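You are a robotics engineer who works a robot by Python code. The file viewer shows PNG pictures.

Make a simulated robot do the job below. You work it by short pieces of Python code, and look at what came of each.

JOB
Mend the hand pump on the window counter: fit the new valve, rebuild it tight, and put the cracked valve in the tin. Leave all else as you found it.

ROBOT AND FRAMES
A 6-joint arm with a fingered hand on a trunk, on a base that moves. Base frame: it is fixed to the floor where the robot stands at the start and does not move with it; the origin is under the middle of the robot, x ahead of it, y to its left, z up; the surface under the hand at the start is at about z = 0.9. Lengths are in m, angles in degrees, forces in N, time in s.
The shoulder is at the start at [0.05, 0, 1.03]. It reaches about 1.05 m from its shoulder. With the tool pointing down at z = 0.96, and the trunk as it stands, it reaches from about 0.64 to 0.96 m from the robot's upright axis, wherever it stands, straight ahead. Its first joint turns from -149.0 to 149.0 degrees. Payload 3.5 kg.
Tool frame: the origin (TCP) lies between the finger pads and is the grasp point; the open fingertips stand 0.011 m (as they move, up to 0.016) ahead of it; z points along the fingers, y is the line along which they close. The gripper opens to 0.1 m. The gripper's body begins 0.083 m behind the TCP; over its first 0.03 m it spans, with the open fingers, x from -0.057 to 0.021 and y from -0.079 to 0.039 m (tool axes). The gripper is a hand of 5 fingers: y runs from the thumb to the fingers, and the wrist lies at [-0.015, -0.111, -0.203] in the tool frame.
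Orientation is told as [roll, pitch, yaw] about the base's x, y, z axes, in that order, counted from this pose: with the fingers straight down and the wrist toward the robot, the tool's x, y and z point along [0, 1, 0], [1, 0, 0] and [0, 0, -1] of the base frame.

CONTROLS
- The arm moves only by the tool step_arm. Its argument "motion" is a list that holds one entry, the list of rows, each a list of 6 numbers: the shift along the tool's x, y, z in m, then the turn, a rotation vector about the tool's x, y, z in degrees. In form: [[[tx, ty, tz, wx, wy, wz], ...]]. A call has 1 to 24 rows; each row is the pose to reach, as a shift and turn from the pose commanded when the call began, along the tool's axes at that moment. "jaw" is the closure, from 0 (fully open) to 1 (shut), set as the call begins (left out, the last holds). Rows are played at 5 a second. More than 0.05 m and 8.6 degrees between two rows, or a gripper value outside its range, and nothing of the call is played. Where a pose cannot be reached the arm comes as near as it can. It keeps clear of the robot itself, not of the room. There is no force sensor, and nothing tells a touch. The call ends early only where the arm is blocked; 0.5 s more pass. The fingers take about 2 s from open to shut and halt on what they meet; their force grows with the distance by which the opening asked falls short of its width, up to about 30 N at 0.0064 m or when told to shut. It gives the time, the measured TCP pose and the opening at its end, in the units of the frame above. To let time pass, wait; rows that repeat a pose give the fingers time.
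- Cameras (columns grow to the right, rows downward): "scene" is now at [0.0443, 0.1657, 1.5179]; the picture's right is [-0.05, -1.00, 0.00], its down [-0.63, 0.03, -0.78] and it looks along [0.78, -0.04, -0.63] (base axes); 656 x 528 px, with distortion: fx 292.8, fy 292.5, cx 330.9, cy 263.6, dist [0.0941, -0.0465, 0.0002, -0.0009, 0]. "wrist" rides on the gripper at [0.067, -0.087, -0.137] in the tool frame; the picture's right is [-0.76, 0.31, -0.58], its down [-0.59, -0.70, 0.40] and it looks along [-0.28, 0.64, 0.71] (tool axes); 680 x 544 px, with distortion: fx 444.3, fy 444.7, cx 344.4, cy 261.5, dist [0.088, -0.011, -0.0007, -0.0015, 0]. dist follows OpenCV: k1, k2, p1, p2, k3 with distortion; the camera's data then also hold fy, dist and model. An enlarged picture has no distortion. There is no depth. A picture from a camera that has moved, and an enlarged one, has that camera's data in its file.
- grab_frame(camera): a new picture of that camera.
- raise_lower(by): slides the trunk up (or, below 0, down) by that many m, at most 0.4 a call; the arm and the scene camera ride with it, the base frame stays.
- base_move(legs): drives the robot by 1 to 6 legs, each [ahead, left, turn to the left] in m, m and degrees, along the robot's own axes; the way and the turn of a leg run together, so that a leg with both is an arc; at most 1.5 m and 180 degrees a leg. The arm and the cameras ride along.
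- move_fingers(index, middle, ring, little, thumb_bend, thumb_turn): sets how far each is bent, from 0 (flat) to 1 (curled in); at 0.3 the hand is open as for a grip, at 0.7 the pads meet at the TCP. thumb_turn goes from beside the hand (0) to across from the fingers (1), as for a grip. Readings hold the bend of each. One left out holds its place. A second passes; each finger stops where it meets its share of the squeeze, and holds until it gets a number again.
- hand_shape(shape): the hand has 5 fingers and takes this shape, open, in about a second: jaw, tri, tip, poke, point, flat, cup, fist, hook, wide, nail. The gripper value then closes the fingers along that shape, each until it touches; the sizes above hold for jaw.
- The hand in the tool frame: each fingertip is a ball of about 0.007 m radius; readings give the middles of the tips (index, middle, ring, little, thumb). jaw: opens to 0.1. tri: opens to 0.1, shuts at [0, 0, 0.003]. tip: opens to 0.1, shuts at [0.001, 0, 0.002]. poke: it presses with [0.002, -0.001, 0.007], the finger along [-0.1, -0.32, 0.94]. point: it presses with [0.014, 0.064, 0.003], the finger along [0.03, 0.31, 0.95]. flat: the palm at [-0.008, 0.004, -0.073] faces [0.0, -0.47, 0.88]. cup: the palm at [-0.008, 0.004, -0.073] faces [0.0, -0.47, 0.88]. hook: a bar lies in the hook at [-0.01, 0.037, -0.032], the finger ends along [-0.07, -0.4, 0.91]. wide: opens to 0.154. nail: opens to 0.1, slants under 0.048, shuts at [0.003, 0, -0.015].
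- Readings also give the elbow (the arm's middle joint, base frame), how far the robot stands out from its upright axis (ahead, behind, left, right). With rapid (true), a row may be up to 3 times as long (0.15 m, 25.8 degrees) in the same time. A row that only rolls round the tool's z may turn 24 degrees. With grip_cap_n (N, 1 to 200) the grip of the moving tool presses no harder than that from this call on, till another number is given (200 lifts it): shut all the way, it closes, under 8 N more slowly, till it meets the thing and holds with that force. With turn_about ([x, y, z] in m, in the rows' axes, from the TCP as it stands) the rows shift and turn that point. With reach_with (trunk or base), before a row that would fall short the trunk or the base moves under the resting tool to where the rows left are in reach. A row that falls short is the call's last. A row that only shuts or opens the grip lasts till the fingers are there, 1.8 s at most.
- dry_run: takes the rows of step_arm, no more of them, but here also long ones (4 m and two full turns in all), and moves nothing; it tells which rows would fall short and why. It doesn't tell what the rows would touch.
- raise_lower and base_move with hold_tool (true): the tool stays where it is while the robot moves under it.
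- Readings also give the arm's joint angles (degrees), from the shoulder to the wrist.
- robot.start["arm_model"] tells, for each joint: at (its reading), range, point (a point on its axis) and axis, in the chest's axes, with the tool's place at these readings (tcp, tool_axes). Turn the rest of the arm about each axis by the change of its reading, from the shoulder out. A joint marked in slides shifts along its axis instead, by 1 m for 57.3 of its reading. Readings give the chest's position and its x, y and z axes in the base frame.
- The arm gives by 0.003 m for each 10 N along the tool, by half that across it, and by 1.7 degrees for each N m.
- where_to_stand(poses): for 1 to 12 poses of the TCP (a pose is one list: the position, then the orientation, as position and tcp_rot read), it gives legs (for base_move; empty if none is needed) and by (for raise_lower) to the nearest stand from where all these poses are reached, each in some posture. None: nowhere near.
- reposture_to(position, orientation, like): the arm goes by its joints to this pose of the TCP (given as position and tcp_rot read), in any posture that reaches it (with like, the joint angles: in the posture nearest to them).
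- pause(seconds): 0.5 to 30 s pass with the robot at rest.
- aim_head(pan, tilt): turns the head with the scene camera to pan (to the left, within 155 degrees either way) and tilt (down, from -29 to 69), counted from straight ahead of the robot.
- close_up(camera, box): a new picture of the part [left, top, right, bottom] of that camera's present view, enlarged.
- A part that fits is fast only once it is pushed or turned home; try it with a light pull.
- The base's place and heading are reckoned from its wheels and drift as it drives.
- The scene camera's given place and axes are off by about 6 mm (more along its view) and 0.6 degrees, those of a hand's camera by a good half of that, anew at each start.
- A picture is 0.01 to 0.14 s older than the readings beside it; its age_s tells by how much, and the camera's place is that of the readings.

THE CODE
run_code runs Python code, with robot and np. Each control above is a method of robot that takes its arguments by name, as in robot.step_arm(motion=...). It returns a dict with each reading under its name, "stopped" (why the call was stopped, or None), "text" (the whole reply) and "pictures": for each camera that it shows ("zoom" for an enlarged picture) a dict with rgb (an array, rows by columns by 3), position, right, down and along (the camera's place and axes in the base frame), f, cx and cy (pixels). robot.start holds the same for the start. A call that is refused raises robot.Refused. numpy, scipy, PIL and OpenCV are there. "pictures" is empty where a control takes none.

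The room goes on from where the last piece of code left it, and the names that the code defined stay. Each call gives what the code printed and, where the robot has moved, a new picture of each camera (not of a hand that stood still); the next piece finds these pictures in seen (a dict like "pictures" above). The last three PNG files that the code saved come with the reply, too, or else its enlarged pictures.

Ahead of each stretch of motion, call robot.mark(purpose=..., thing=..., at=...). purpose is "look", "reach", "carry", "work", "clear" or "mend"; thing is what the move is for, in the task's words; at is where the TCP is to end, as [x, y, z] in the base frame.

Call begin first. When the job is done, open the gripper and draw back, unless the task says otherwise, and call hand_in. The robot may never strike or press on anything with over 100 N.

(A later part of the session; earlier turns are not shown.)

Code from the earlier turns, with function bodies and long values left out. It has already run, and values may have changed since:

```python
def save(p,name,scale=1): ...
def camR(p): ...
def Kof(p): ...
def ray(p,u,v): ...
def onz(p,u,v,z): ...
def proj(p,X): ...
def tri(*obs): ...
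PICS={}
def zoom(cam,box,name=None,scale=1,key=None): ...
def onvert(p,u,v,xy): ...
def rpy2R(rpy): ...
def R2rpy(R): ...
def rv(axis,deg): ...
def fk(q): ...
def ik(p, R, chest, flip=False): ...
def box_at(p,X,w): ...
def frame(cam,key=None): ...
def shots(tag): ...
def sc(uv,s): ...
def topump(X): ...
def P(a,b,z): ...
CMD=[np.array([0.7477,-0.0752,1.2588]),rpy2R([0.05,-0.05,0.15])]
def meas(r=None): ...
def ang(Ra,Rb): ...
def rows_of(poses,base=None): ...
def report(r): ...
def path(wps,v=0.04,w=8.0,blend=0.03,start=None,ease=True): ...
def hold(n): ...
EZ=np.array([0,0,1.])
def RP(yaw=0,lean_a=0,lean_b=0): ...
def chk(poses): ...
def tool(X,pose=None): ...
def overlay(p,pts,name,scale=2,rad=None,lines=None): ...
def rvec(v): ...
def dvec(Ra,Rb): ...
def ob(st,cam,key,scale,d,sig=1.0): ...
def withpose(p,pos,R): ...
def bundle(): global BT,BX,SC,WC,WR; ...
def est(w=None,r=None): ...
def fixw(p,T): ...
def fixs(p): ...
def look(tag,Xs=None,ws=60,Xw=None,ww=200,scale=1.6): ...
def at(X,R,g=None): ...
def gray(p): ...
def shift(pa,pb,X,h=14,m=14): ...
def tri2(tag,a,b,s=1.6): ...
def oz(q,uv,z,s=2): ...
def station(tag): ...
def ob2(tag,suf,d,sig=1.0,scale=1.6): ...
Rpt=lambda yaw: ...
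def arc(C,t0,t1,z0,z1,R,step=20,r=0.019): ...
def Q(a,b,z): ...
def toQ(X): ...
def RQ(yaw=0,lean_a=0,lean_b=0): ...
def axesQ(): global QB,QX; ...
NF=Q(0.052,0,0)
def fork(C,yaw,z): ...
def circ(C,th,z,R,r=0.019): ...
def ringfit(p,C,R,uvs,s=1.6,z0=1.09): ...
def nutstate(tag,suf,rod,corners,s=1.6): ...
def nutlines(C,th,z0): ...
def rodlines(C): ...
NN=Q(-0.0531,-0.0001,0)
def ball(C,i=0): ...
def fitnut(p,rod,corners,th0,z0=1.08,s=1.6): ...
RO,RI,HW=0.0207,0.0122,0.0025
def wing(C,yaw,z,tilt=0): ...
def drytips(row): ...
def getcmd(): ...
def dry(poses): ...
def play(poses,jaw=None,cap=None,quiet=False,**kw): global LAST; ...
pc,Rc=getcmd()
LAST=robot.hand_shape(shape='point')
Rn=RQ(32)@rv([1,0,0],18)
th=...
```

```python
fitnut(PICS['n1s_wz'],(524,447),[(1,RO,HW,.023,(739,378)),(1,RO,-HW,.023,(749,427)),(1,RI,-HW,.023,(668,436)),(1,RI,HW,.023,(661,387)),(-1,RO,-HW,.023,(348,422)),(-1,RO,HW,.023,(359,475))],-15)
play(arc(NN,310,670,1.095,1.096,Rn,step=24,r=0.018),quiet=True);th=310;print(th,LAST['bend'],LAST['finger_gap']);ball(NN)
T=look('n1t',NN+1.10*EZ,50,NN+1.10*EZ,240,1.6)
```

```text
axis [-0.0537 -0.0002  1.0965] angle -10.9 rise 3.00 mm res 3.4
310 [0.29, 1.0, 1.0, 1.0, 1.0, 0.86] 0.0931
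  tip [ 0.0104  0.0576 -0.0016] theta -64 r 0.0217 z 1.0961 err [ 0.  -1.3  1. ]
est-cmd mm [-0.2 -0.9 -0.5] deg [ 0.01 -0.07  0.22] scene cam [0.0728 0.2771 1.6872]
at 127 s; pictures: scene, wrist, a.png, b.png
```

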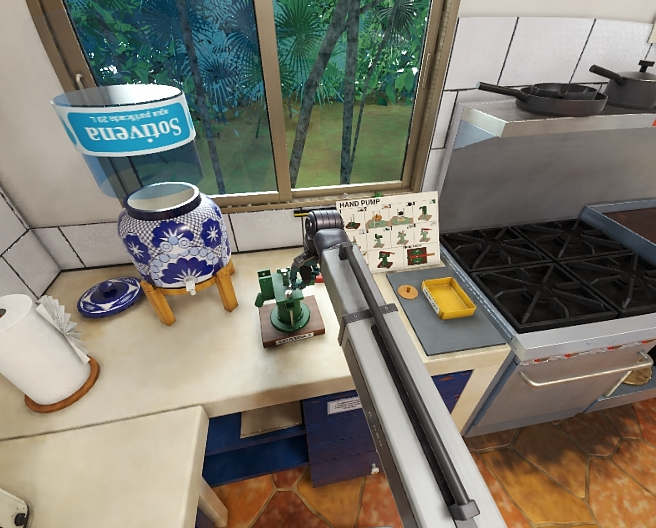

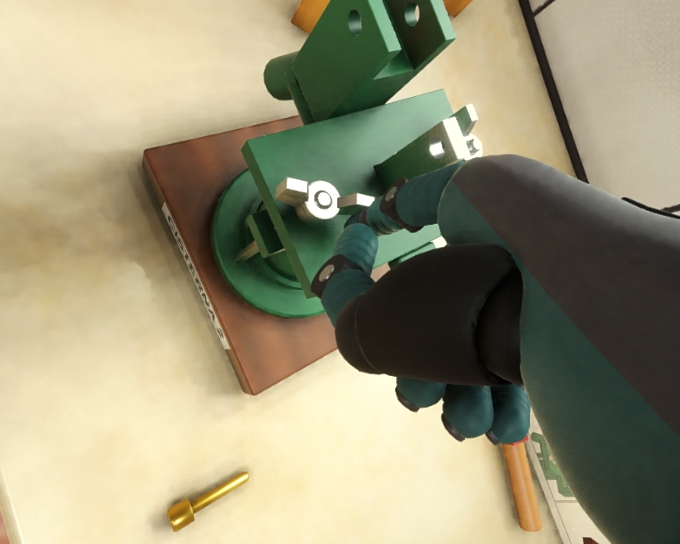

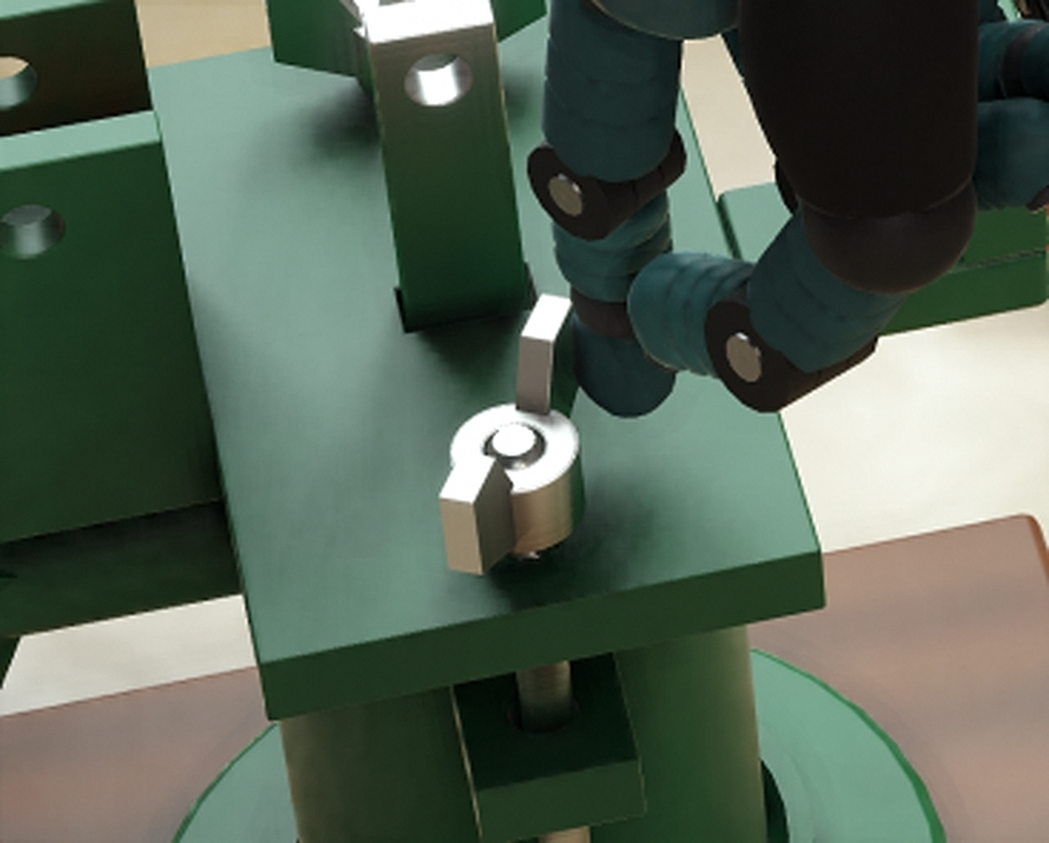

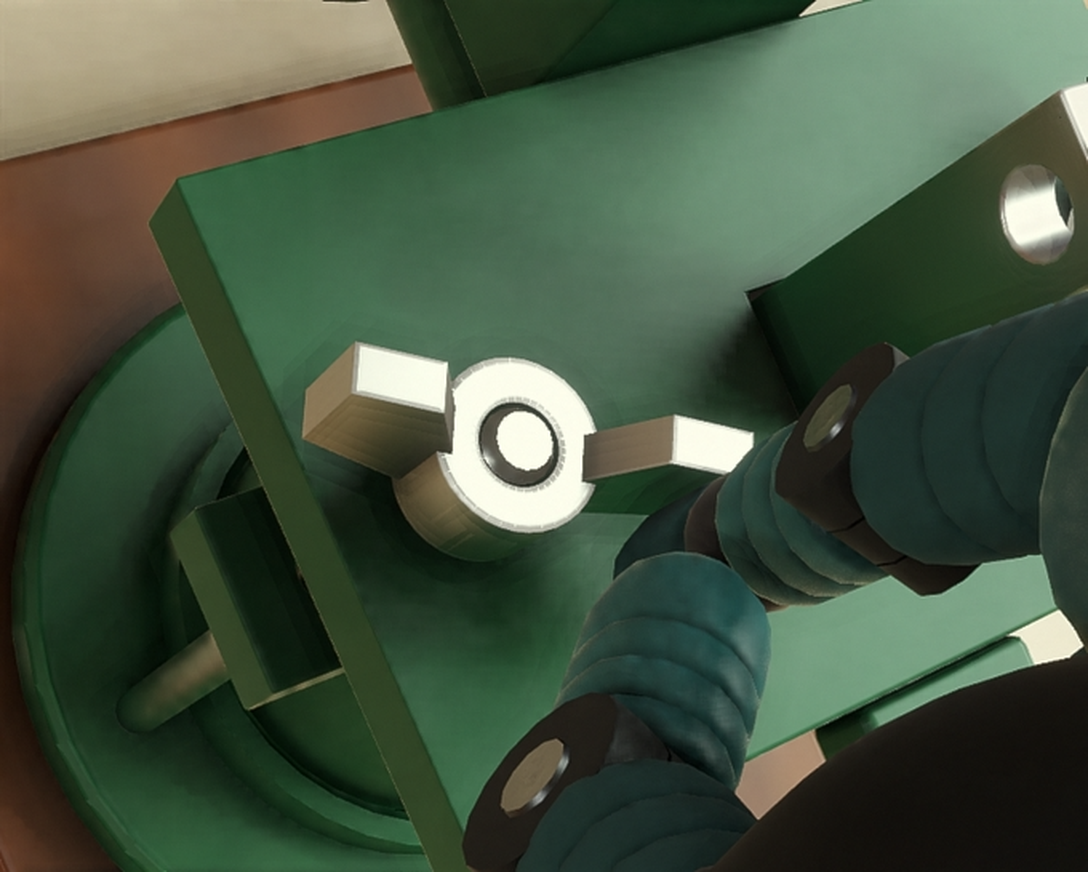

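```python
fitnut(PICS['n1t_wz'],(524,440),[(1,RO,HW,.023,(753,433)),(1,RI,-HW,.023,(671,464)),(1,RI,HW,.023,(674,414)),(-1,RO,-HW,.023,(356,343)),(-1,RO,HW,.023,(352,393)),(-1,RI,-HW,.023,(448,362)),(-1,RI,HW,.023,(446,414))],-30)
play(arc(NN,310,1030,1.0965,1.0993,Rn,step=30,r=0.0165),quiet=True);th=310;print(th,LAST['bend'],LAST['finger_gap']);ball(NN)
T=look('n1u',NN+1.10*EZ,50,NN+1.10*EZ,240,1.6)
```

```text
axis [-0.0533  0.0004  1.0965] angle -28.9 rise 4.14 mm res 3.1
310 [0.27, 1.0, 1.0, 1.0, 1.0, 0.86] 0.0931
  tip [ 0.0138  0.0622 -0.0038] theta -49 r 0.0169 z 1.1001 err [ 0.7 -1.   0.3]
est-cmd mm [ 0.3 -0.2 -0.3] deg [-0.04 -0.1   0.16] scene cam [0.0731 0.2774 1.6872]
at 133 s; pictures: scene, wrist, a.png, b.png
```

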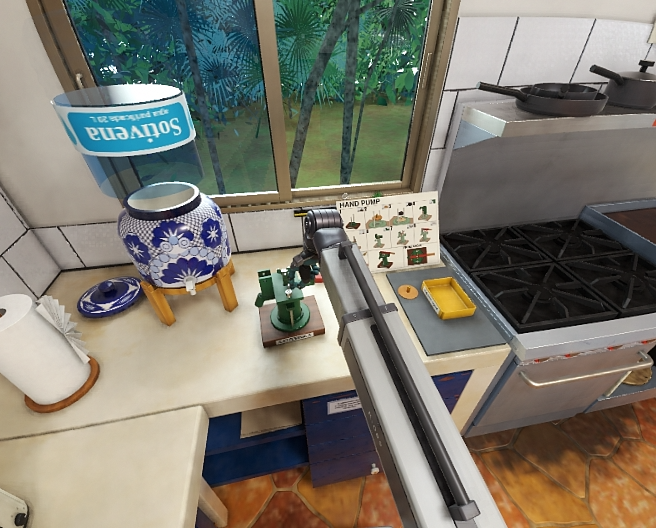

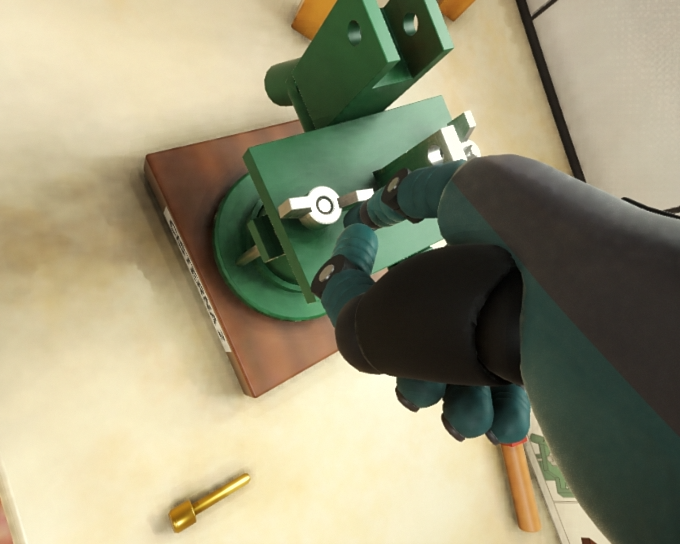

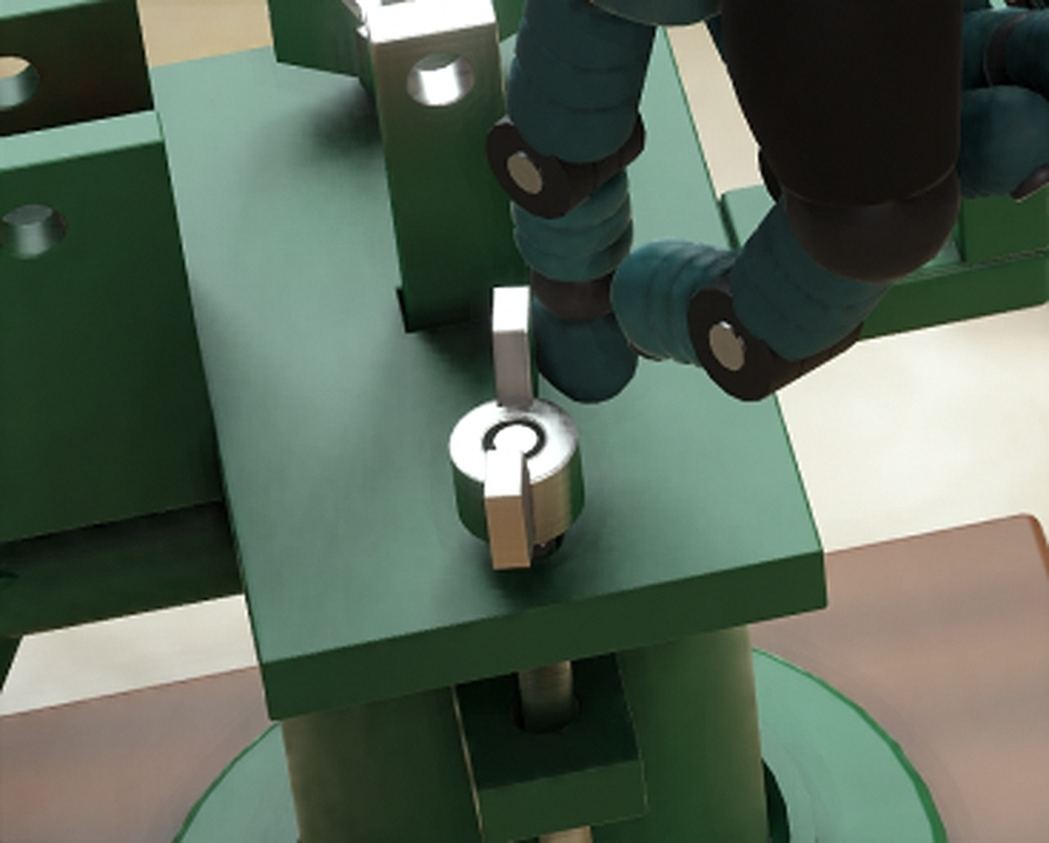

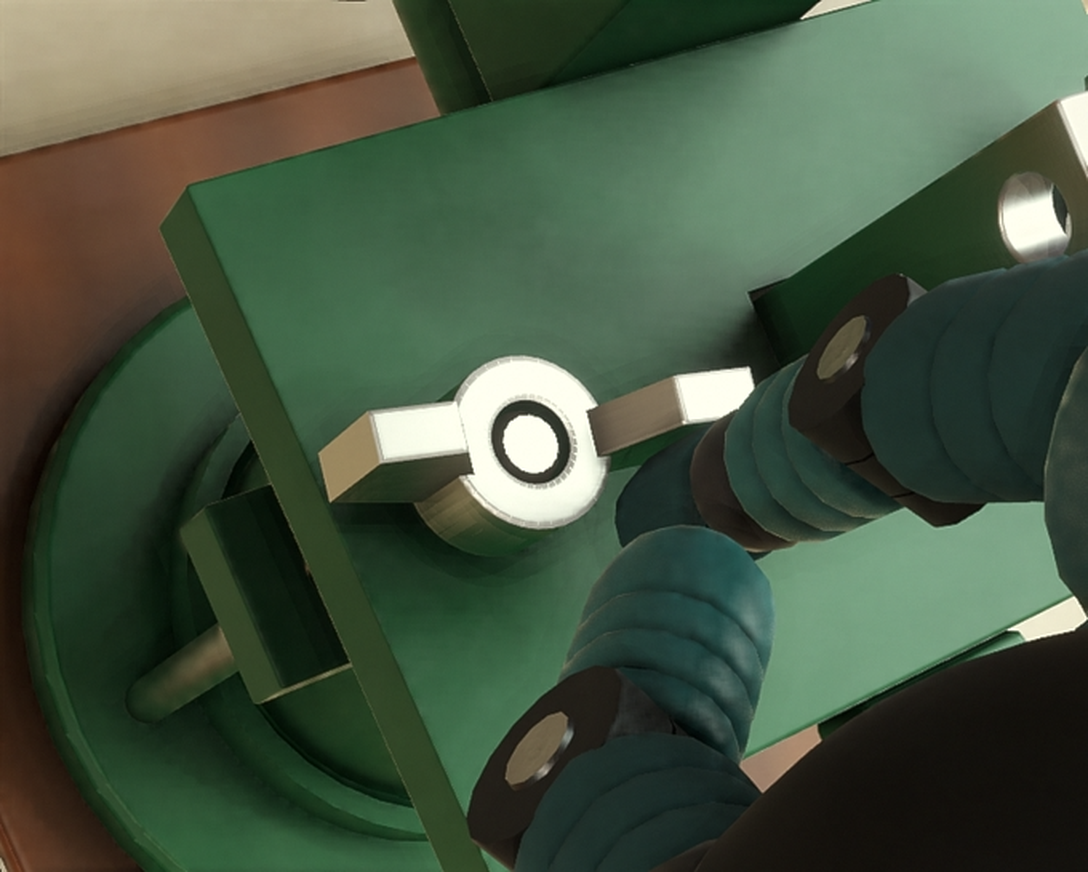

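```python
fitnut(PICS['n1u_wz'],(531,444),[(1,RO,HW,.023,(751,367)),(1,RI,-HW,.023,(684,425)),(1,RI,HW,.023,(675,375)),(-1,RO,-HW,.023,(369,410)),(-1,RO,HW,.023,(381,462)),(-1,RI,-HW,.023,(456,401)),(-1,RI,HW,.023,(468,452))],-10)
fitnut(PICS['n1u_sz'],(515,439),[(1,RO,HW,.023,(494,287)),(1,RO,-HW,.023,(529,287)),(1,RI,HW,.023,(494,331)),(1,RI,-HW,.023,(529,331)),(-1,RO,-HW,.023,(485,497)),(-1,RO,HW,.023,(522,497))],-10)
fitnut(PICS['n1s_sz'],(515,439),[(1,RO,HW,.023,(500,299)),(1,RO,-HW,.023,(535,299)),(1,RI,HW,.023,(496,344)),(1,RI,-HW,.023,(532,344)),(-1,RO,-HW,.023,(484,510)),(-1,RO,HW,.023,(521,510))],-10)
```

```text
axis [-0.0528 -0.0004  1.0965] angle -11.4 rise 5.73 mm res 3.2
axis [-0.0523  0.      1.0965] angle -10.8 rise 4.95 mm res 2.2
axis [-0.0523  0.      1.0965] angle -12.0 rise 2.49 mm res 2.3
at 133 s; pictures: none, as the robot has not moved
```

```python
play(arc(NN,310,445,1.0993,1.0993,Rn,step=27,r=0.0175),quiet=True);ball(NN)
robot.mark(purpose='reach',thing='near wing nut',at=[float(x) for x in wing(NN,30,1.099)[0]])
play(path([circ(NN,78,1.102,Rn),circ(NN,78,1.135,Rn),(wing(NN,30,1.15)[0],RQ(30))],v=0.02,blend=[0.002,0.015]),quiet=True)
LAST=robot.hand_shape(shape='tip')
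T=look('n1v',NN+1.10*EZ,50,NN+1.10*EZ,240,1.6)
```

```text
tip [ 0.0138  0.0622 -0.0038] theta 84 r 0.0173 z 1.1001 err [-0.2 -0.   0.3]
est-cmd mm [-0.7  0.3  0.3] deg [ 0.    0.06 -0.05] scene cam [0.073  0.2776 1.6872]
at 137 s; pictures: scene, wrist, a.png, b.png
```

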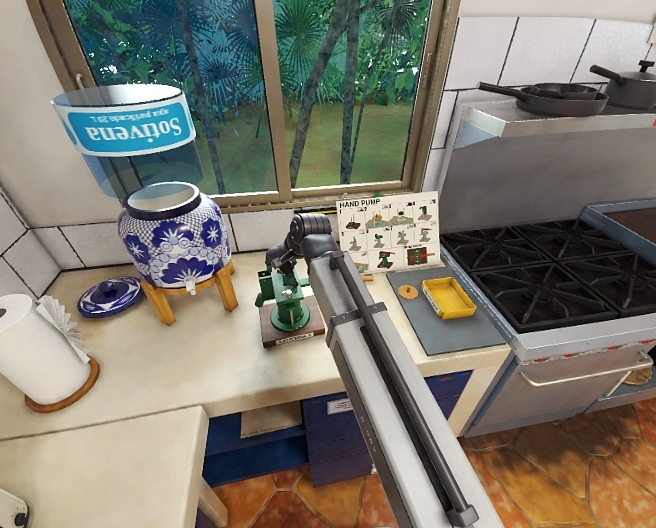

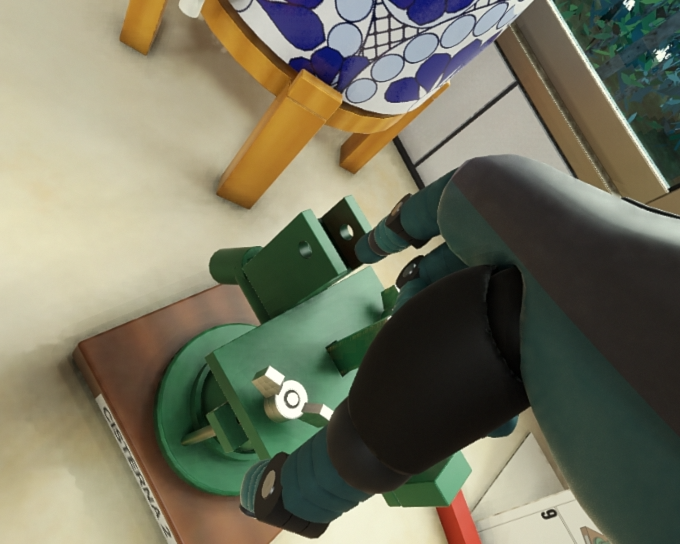

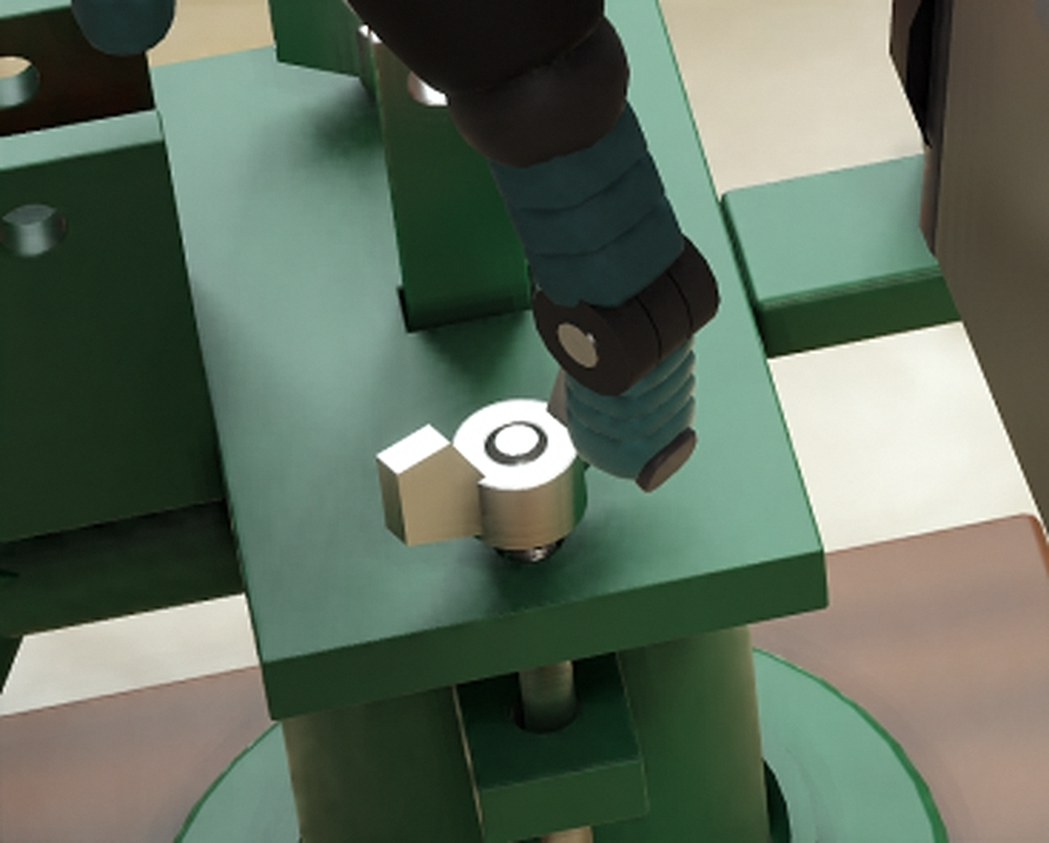

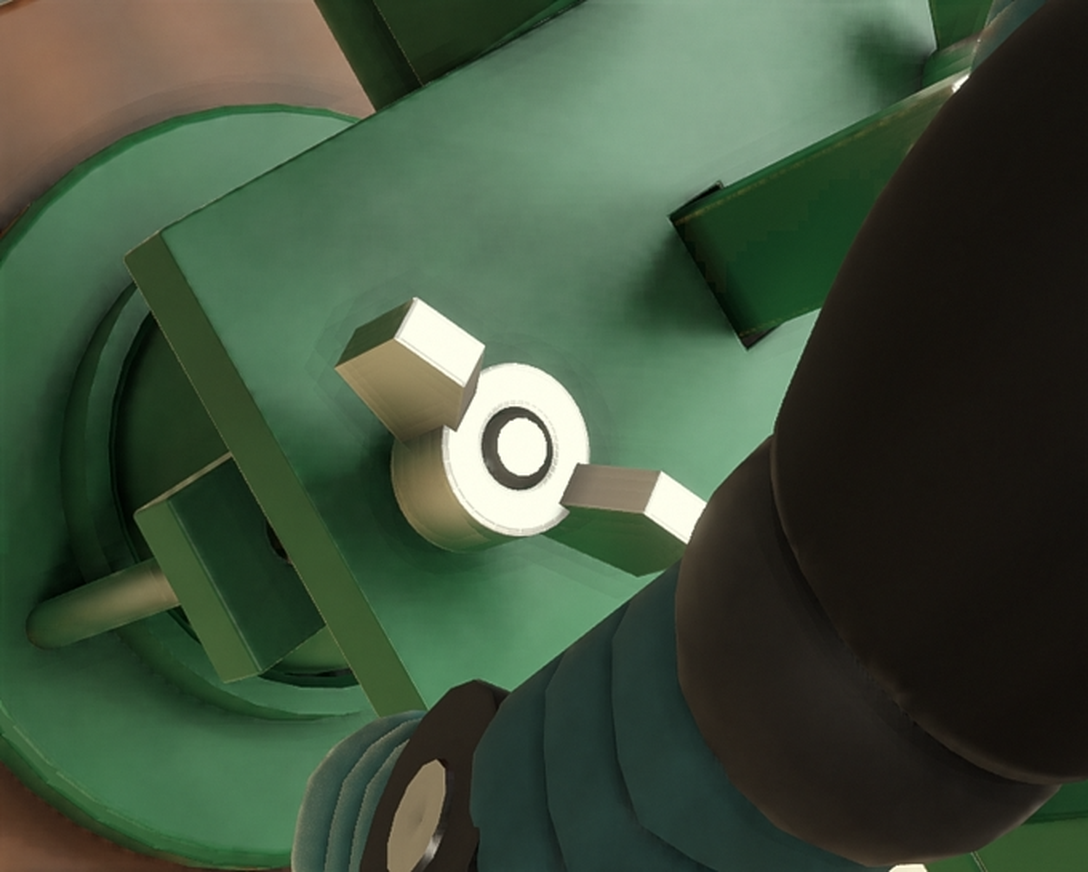

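```python
x=fitnut(PICS['n1v_wz'],(523,446),[(1,RO,HW,.023,(395,338)),(1,RO,-HW,.023,(414,297)),(1,RI,-HW,.023,(485,346)),(1,RI,HW,.023,(466,387)),(-1,RI,-HW,.023,(644,514)),(-1,RI,HW,.023,(662,471))],118)
yw=x[0]-90;NN=Q(-0.0528,-0.0002,0)
zs=[1.149,1.148,1.146,1.143,1.137,1.127,1.116,1.107,1.1015,1.099]
play([wing(NN,30+(yw-30)*(i+1)/10,z) for i,z in enumerate(zs)],jaw=0.8,cap=8,quiet=True)
play(hold(9),jaw=1.0);print(LAST['fingertips'],LAST['bend'])
T=look('n1w',NN+1.10*EZ,50,NN+1.10*EZ,240,1.6);save(PICS['n1w_sz'],'c.png',1.6)
layN1=P(-0.085,0.175,0)
robot.mark(purpose='carry',thing='near wing nut',at=[float(x) for x in layN1+0.92*EZ])
play(path([wing(NN,yw,1.105)],v=0.003));print(LAST['fingertips'],LAST['bend'])
T=look('n1x',NN+1.10*EZ,50,NN+1.10*EZ,240,1.6)
```

```text
axis [-0.053   0.0004  1.0965] angle 117.4 rise 4.23 mm res 3.1
t 144.2 pump [-0.0458  0.0053  1.1018] rpy [0.1, 0.0, 39.5] err mm(pump axes) [-1.   2.6 -0.2] rot err [0.1 0.1 0. ] gap 0.0142 stopped None
[[0.001, 0.0146, 0.003], [-0.0083, -0.0114, -0.0453], [-0.0228, -0.019, -0.0556], [-0.0317, -0.0166, -0.063], [0.002, -0.0016, 0.0018]] [0.65, 0.98, 1.0, 1.0, 0.7, 1.0]
est-cmd mm [-0.5  0.5  0. ] deg [0.12 0.04 0.1 ] scene cam [0.0728 0.2775 1.6872]
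t 145.0 pump [-0.0449  0.0034  1.1079] rpy [0.2, 0.1, 39.5] err mm(pump axes) [-0.   0.7 -0.1] rot err [0.1 0.2 0. ] gap 0.0143 stopped None
[[0.001, 0.0146, 0.003], [-0.0082, -0.0136, -0.047], [-0.0228, -0.019, -0.0556], [-0.0317, -0.0166, -0.063], [0.0012, -0.0023, 0.0024]] [0.65, 1.0, 1.0, 1.0, 0.7, 1.0]
est-cmd mm [ 0.1 -0.1  0.4] deg [0.13 0.16 0.06] scene cam [0.0729 0.2774 1.6872]
at 145 s; pictures: scene, wrist, c.png, a.png, b.png
```

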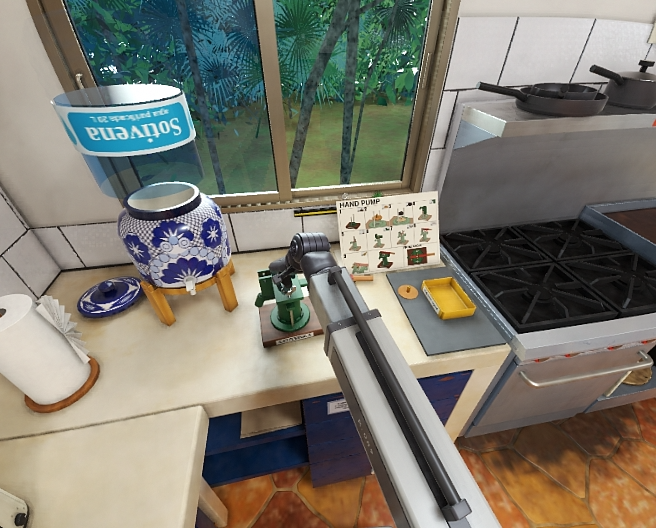

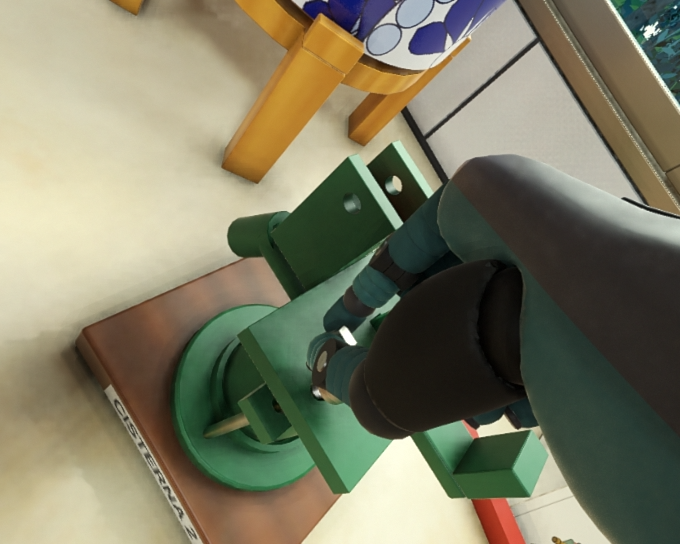

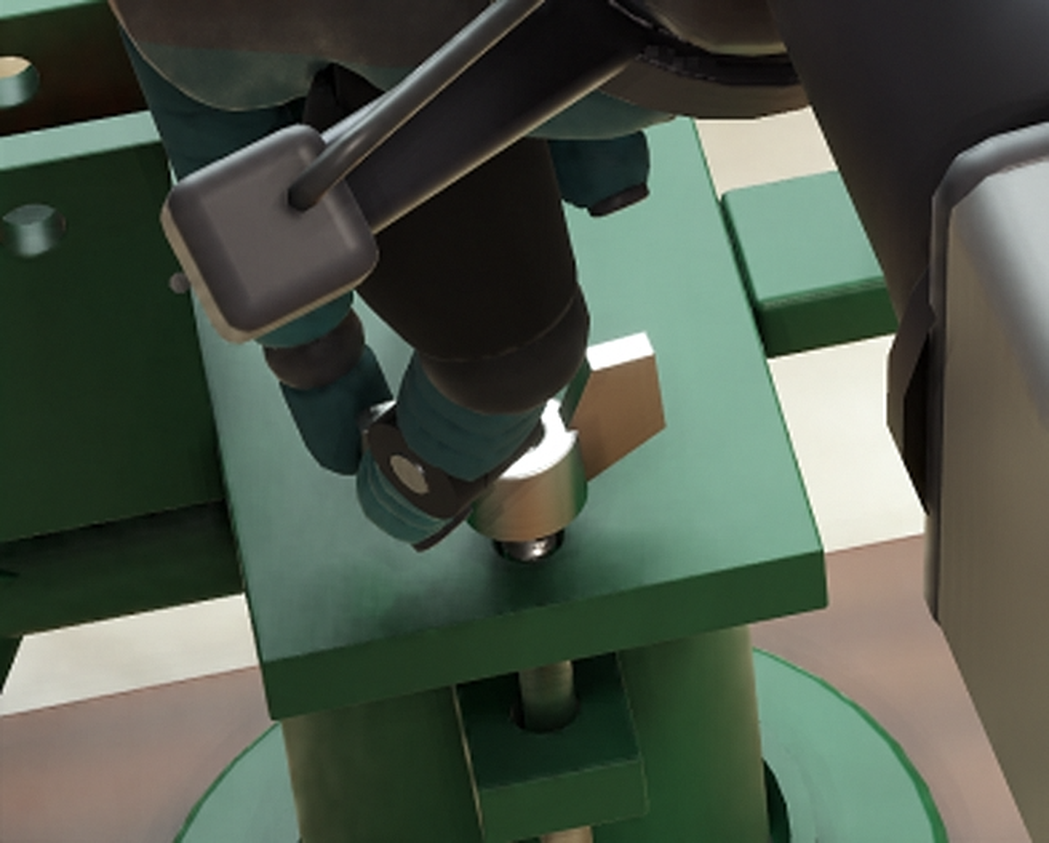

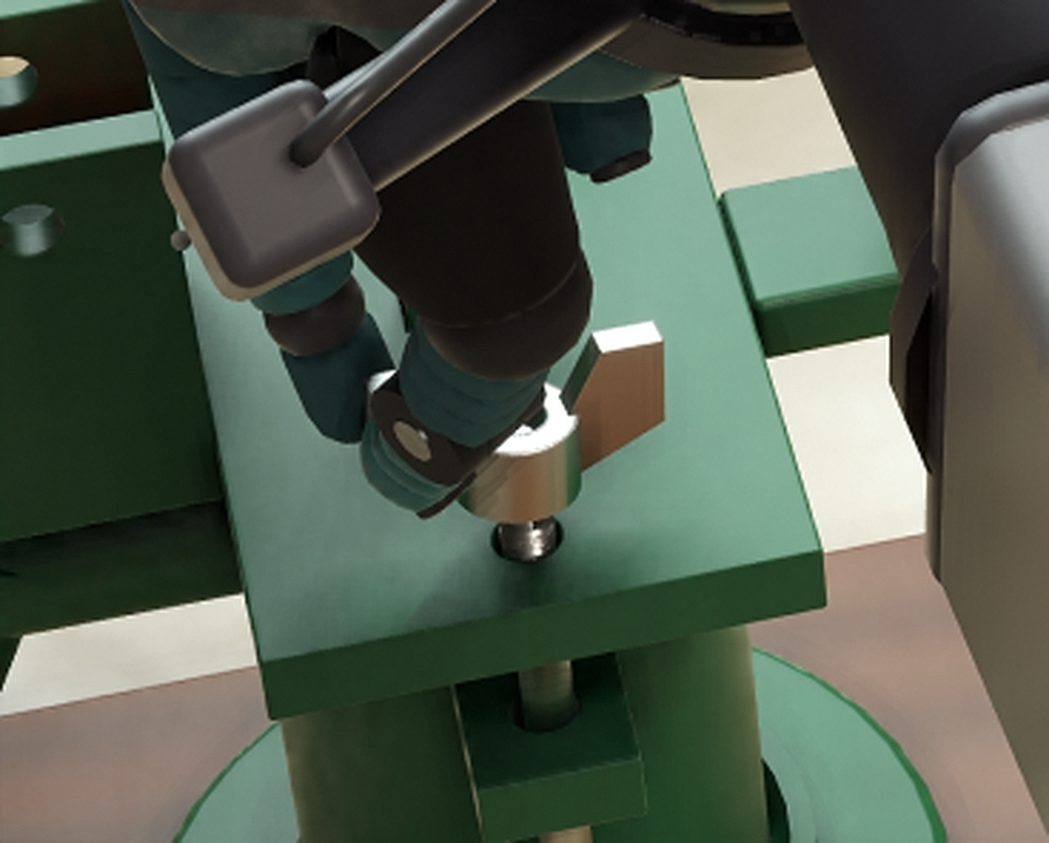

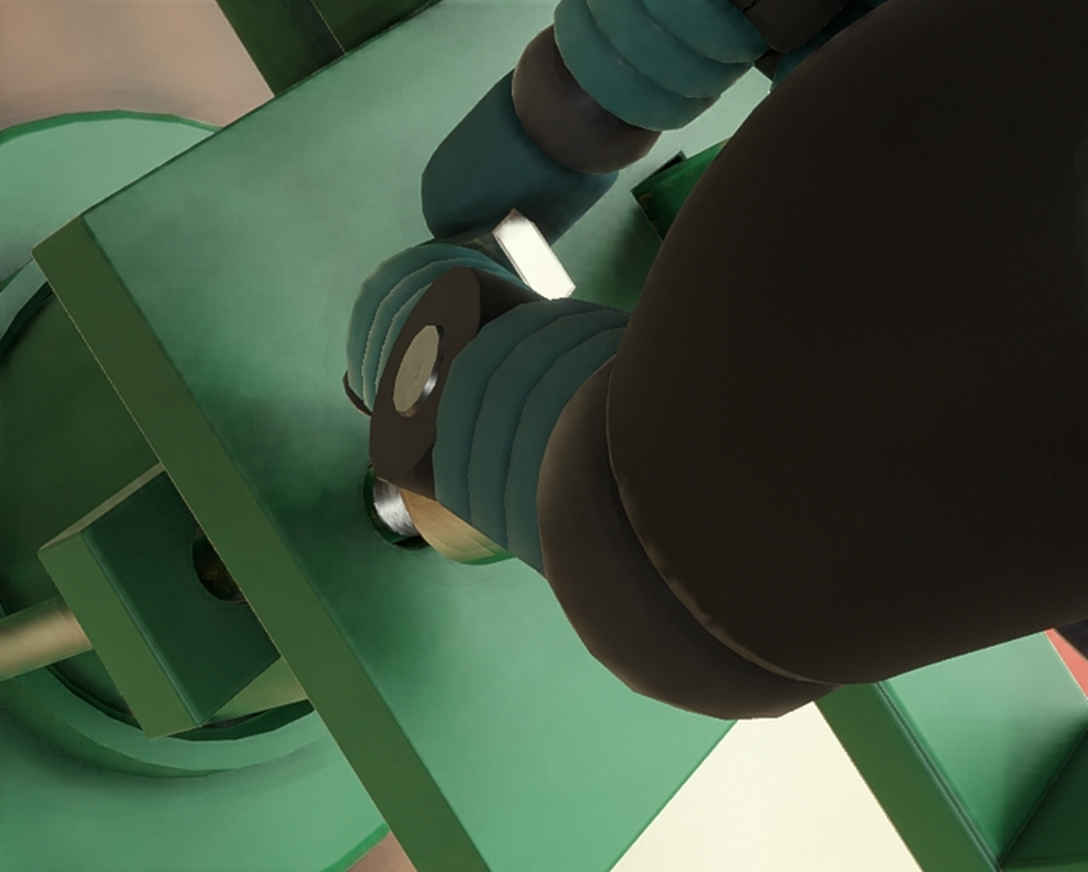

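```python
g0=tool([0.001,0.006,0.003]);R0n=CMD[1].copy();GP=np.array([0.001,0.006,0.003])
play([at(g0+dz*EZ,R0n@rv([0,1,0],-a),GP) for dz,a in [(0.001,3),(0.003,6),(0.006,8),(0.010,9),(0.015,9),(0.02,9)]],cap=11)
print(LAST['fingertips'],LAST['bend'])
T=look('n1y',NN+1.11*EZ,50,NN+1.115*EZ,240,1.6)
```

```text
t 146.5 pump [-0.0445  0.0031  1.1267] rpy [-9.1, 0.0, 39.4] err mm(pump axes) [ 0.6  0.1 -1.4] rot err [-0.1 -0.1 -0.1] gap 0.0111 stopped None
[[0.0013, 0.0138, 0.0026], [-0.0082, -0.0152, -0.0471], [-0.0228, -0.019, -0.0556], [-0.0317, -0.0166, -0.063], [0.0004, -0.0011, 0.0024]] [0.65, 1.0, 1.0, 1.0, 0.7, 1.0]
est-cmd mm [ 0.7 -0.5 -0.8] deg [-0.05  0.01 -0.01] scene cam [0.0729 0.2777 1.6872]
at 147 s; pictures: scene, wrist, a.png, b.png
```

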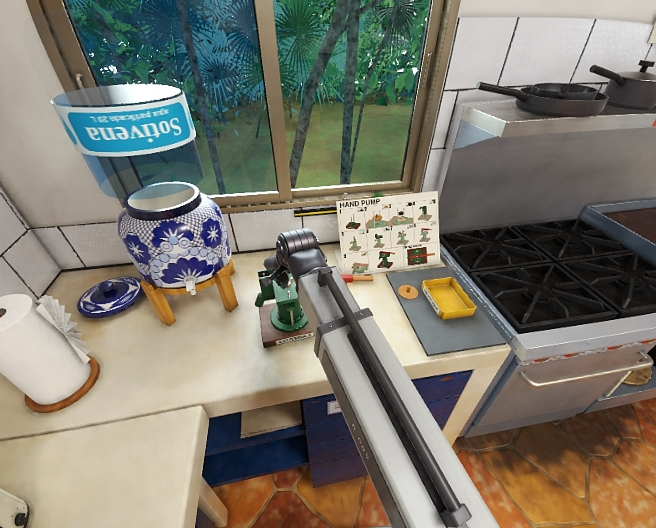

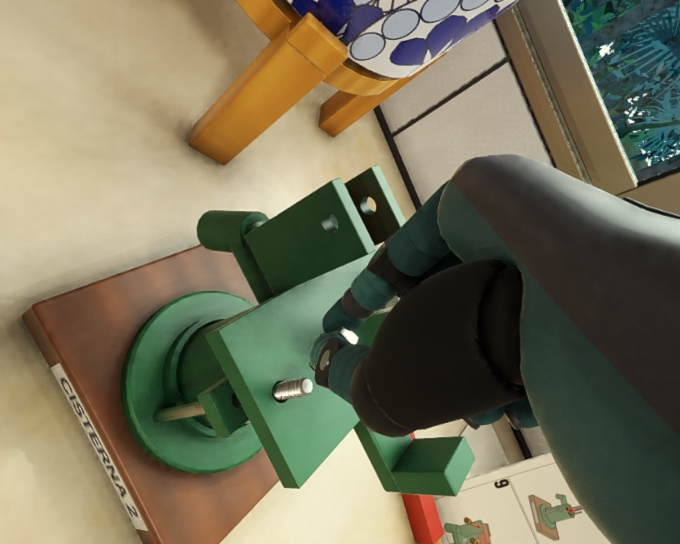

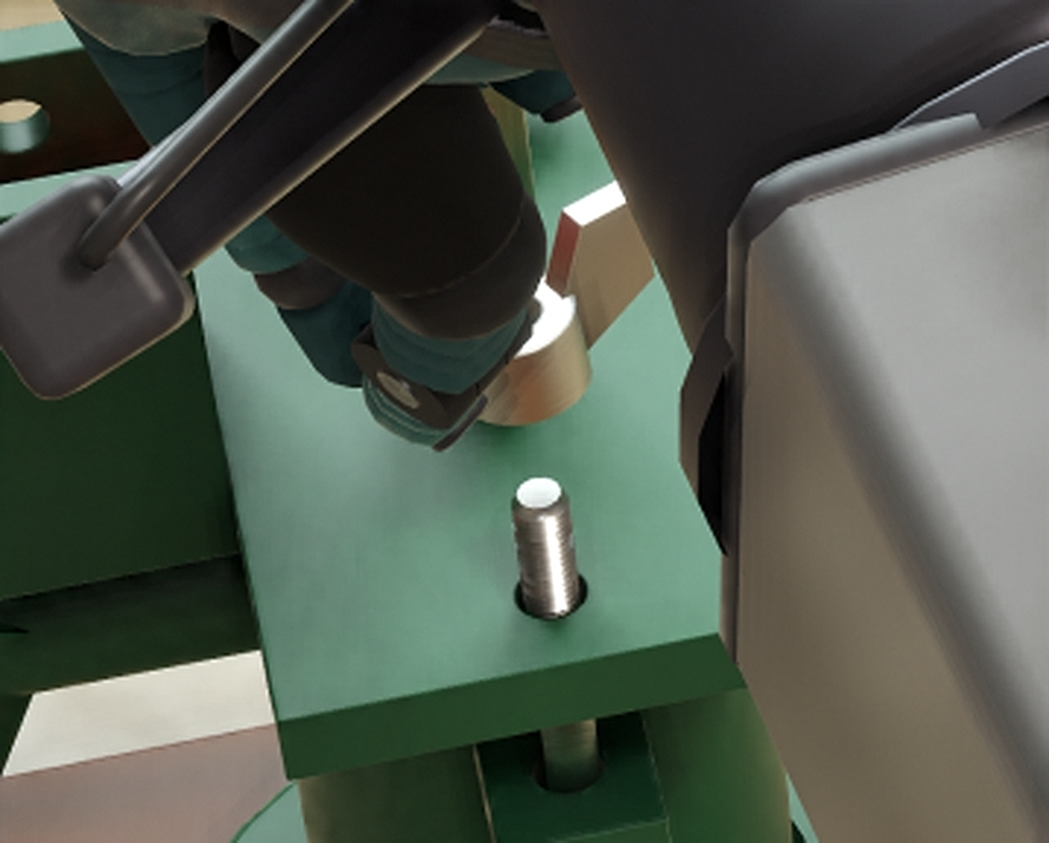

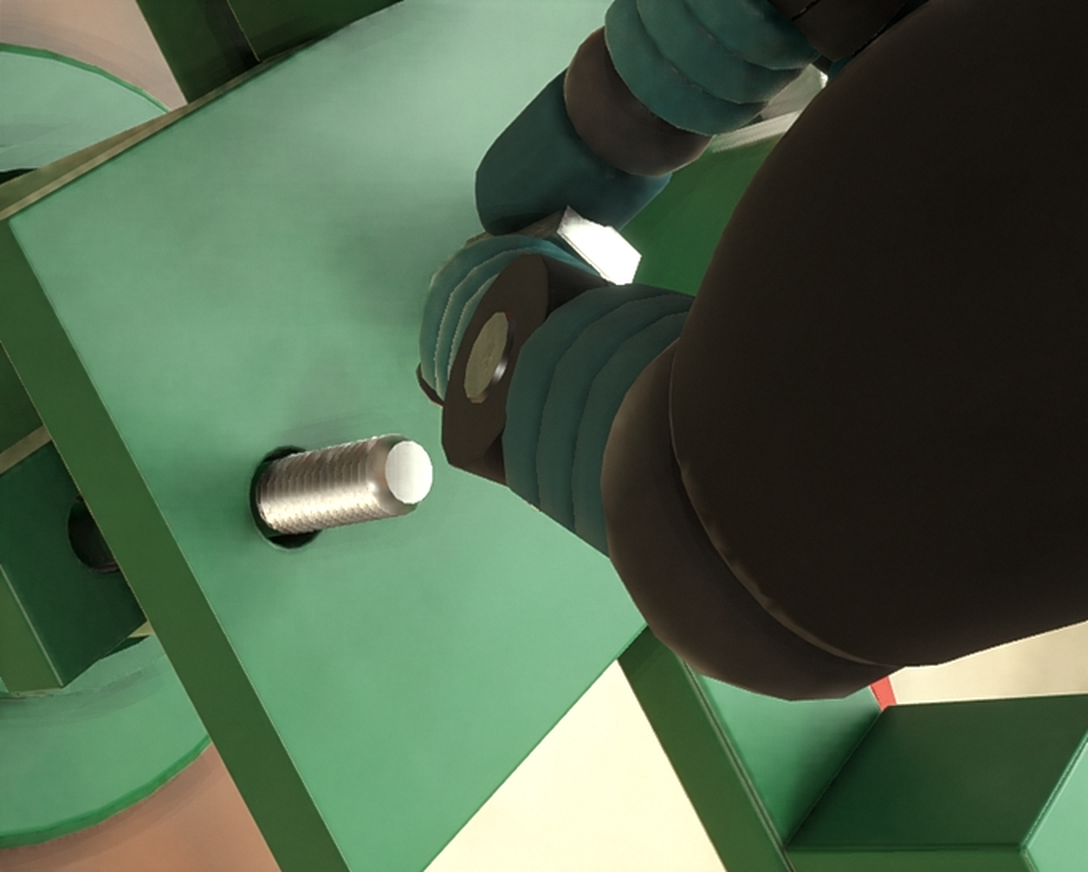

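```python
Rs=RP(25)
zN=0.9165
wp=[at(P(-0.085,0.02,1.14),R0n,GP),at(P(-0.09,0.18,1.09),Rs,GP),at(P(-0.085,0.19,zN+0.025),Rs,GP),at(P(-0.085,0.19,zN+0.002),Rs,GP)]
play(path(wp,v=0.032,blend=[0.03,0.05,0.01]))
print(LAST['fingertips'],LAST['bend'])
T=look('n1z',P(-0.085,0.18,0.92),50,P(-0.085,0.18,0.915),240,1.6)
```

```text
t 149.6 pump [-0.0897  0.1849  0.921 ] rpy [0.2, 0.1, 32.0] err mm(pump axes) [ 0.3 -1.7 -0.5] rot err [0.1 0.2 0.1] gap 0.0108 stopped None
[[0.0013, 0.0138, 0.0026], [-0.0086, -0.0139, -0.047], [-0.0228, -0.019, -0.0556], [-0.0317, -0.0166, -0.063], [0.0003, -0.001, 0.0012]] [0.65, 1.0, 1.0, 1.0, 0.7, 1.0]
est-cmd mm [ 1.  -2.   0.1] deg [0.21 0.21 0.13] scene cam [0.0727 0.2783 1.6871]
at 150 s; pictures: scene, wrist, a.png, b.png
```

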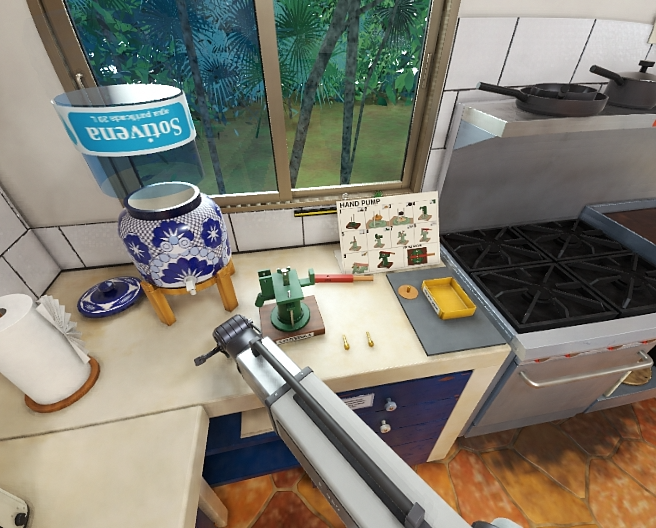

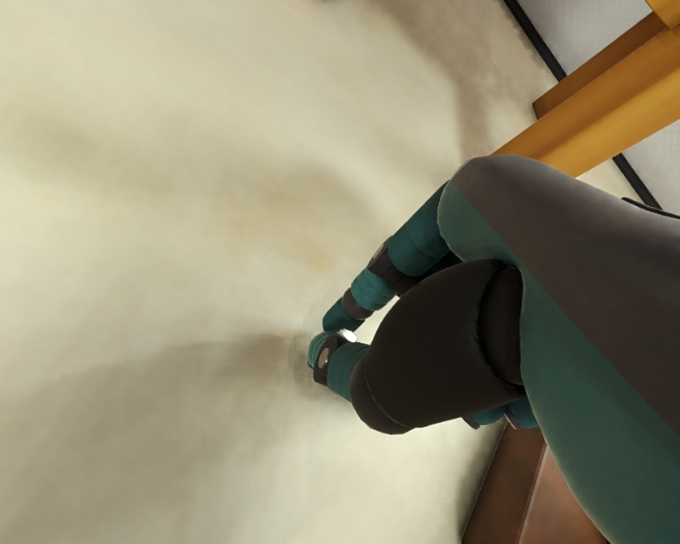

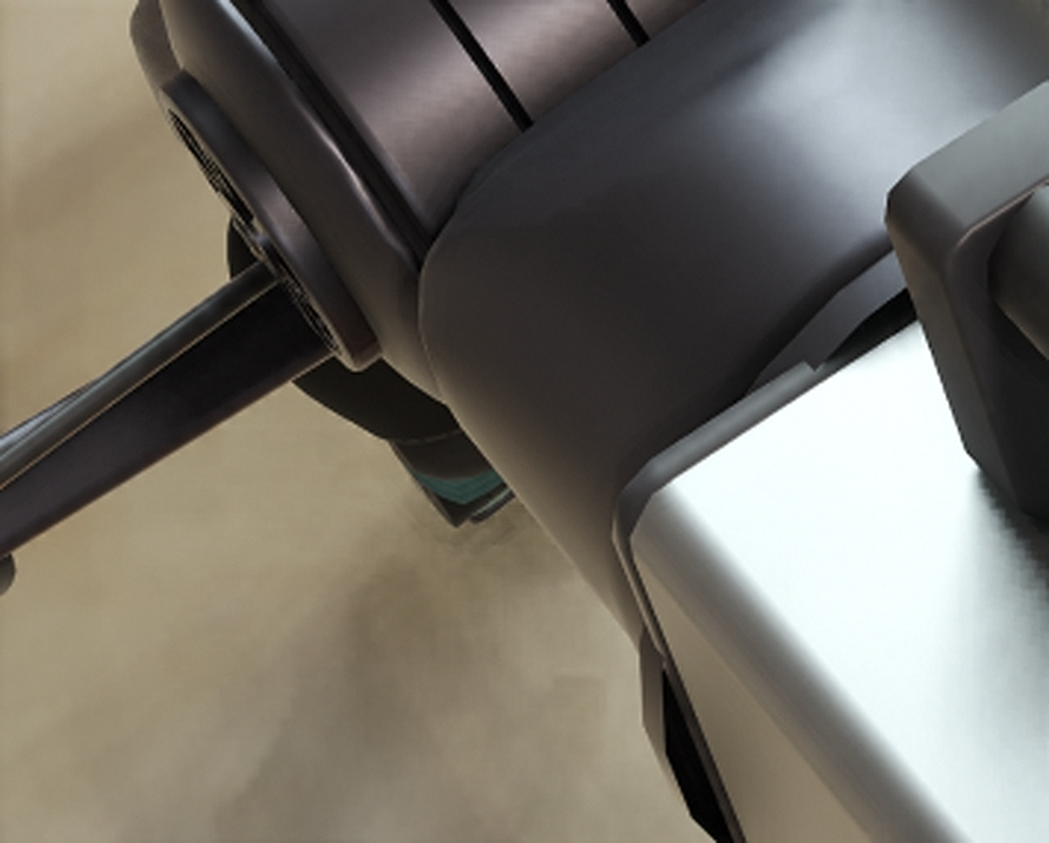

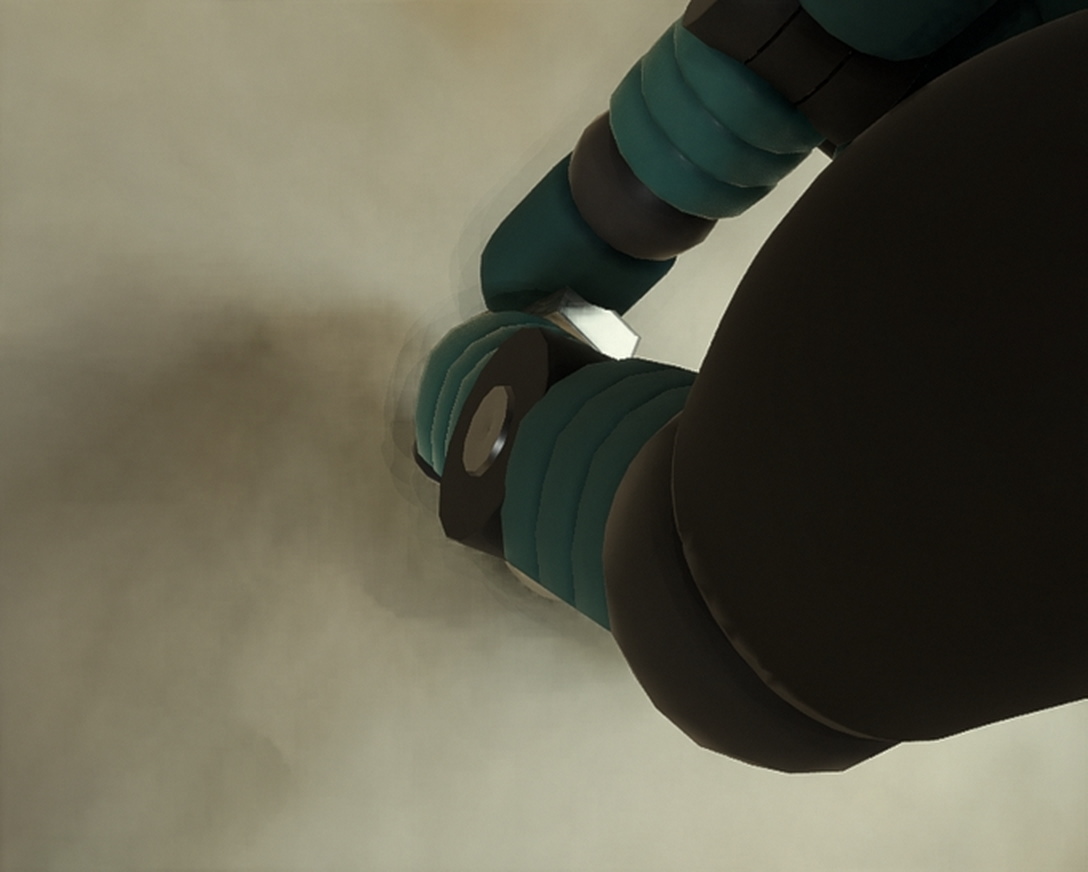

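```python
s=PICS['n1z_s']
PICS['r4_top']=fixs(zoom('scene',box_at(s,Q(-0.0,0.0,1.10),70)))
play([at(P(-0.085,0.19,zN+0.0003),Rs,GP)]*2,quiet=True)
robot.mark(purpose='clear',thing='near wing nut',at=[float(x) for x in P(-0.09,0.185,0.98)])
play(hold(2),jaw=0.68,quiet=True)
play(path([(CMD[0]+0.065*EZ,Rs)],v=0.025),quiet=True)
robot.mark(purpose='reach',thing='far wing nut',at=[float(x) for x in fork(NF,-9,1.095)[0]])
T=look('n1zz',None,50,P(-0.085,0.175,0.915),240,1.6)
save(PICS['r4_top'],'a.png',2)
```

```text
est-cmd mm [ 1.7 -1.1  0. ] deg [0.13 0.27 0.13] scene cam [0.0727 0.2783 1.6871]
at 153 s; pictures: scene, wrist, b.png, a.png
```

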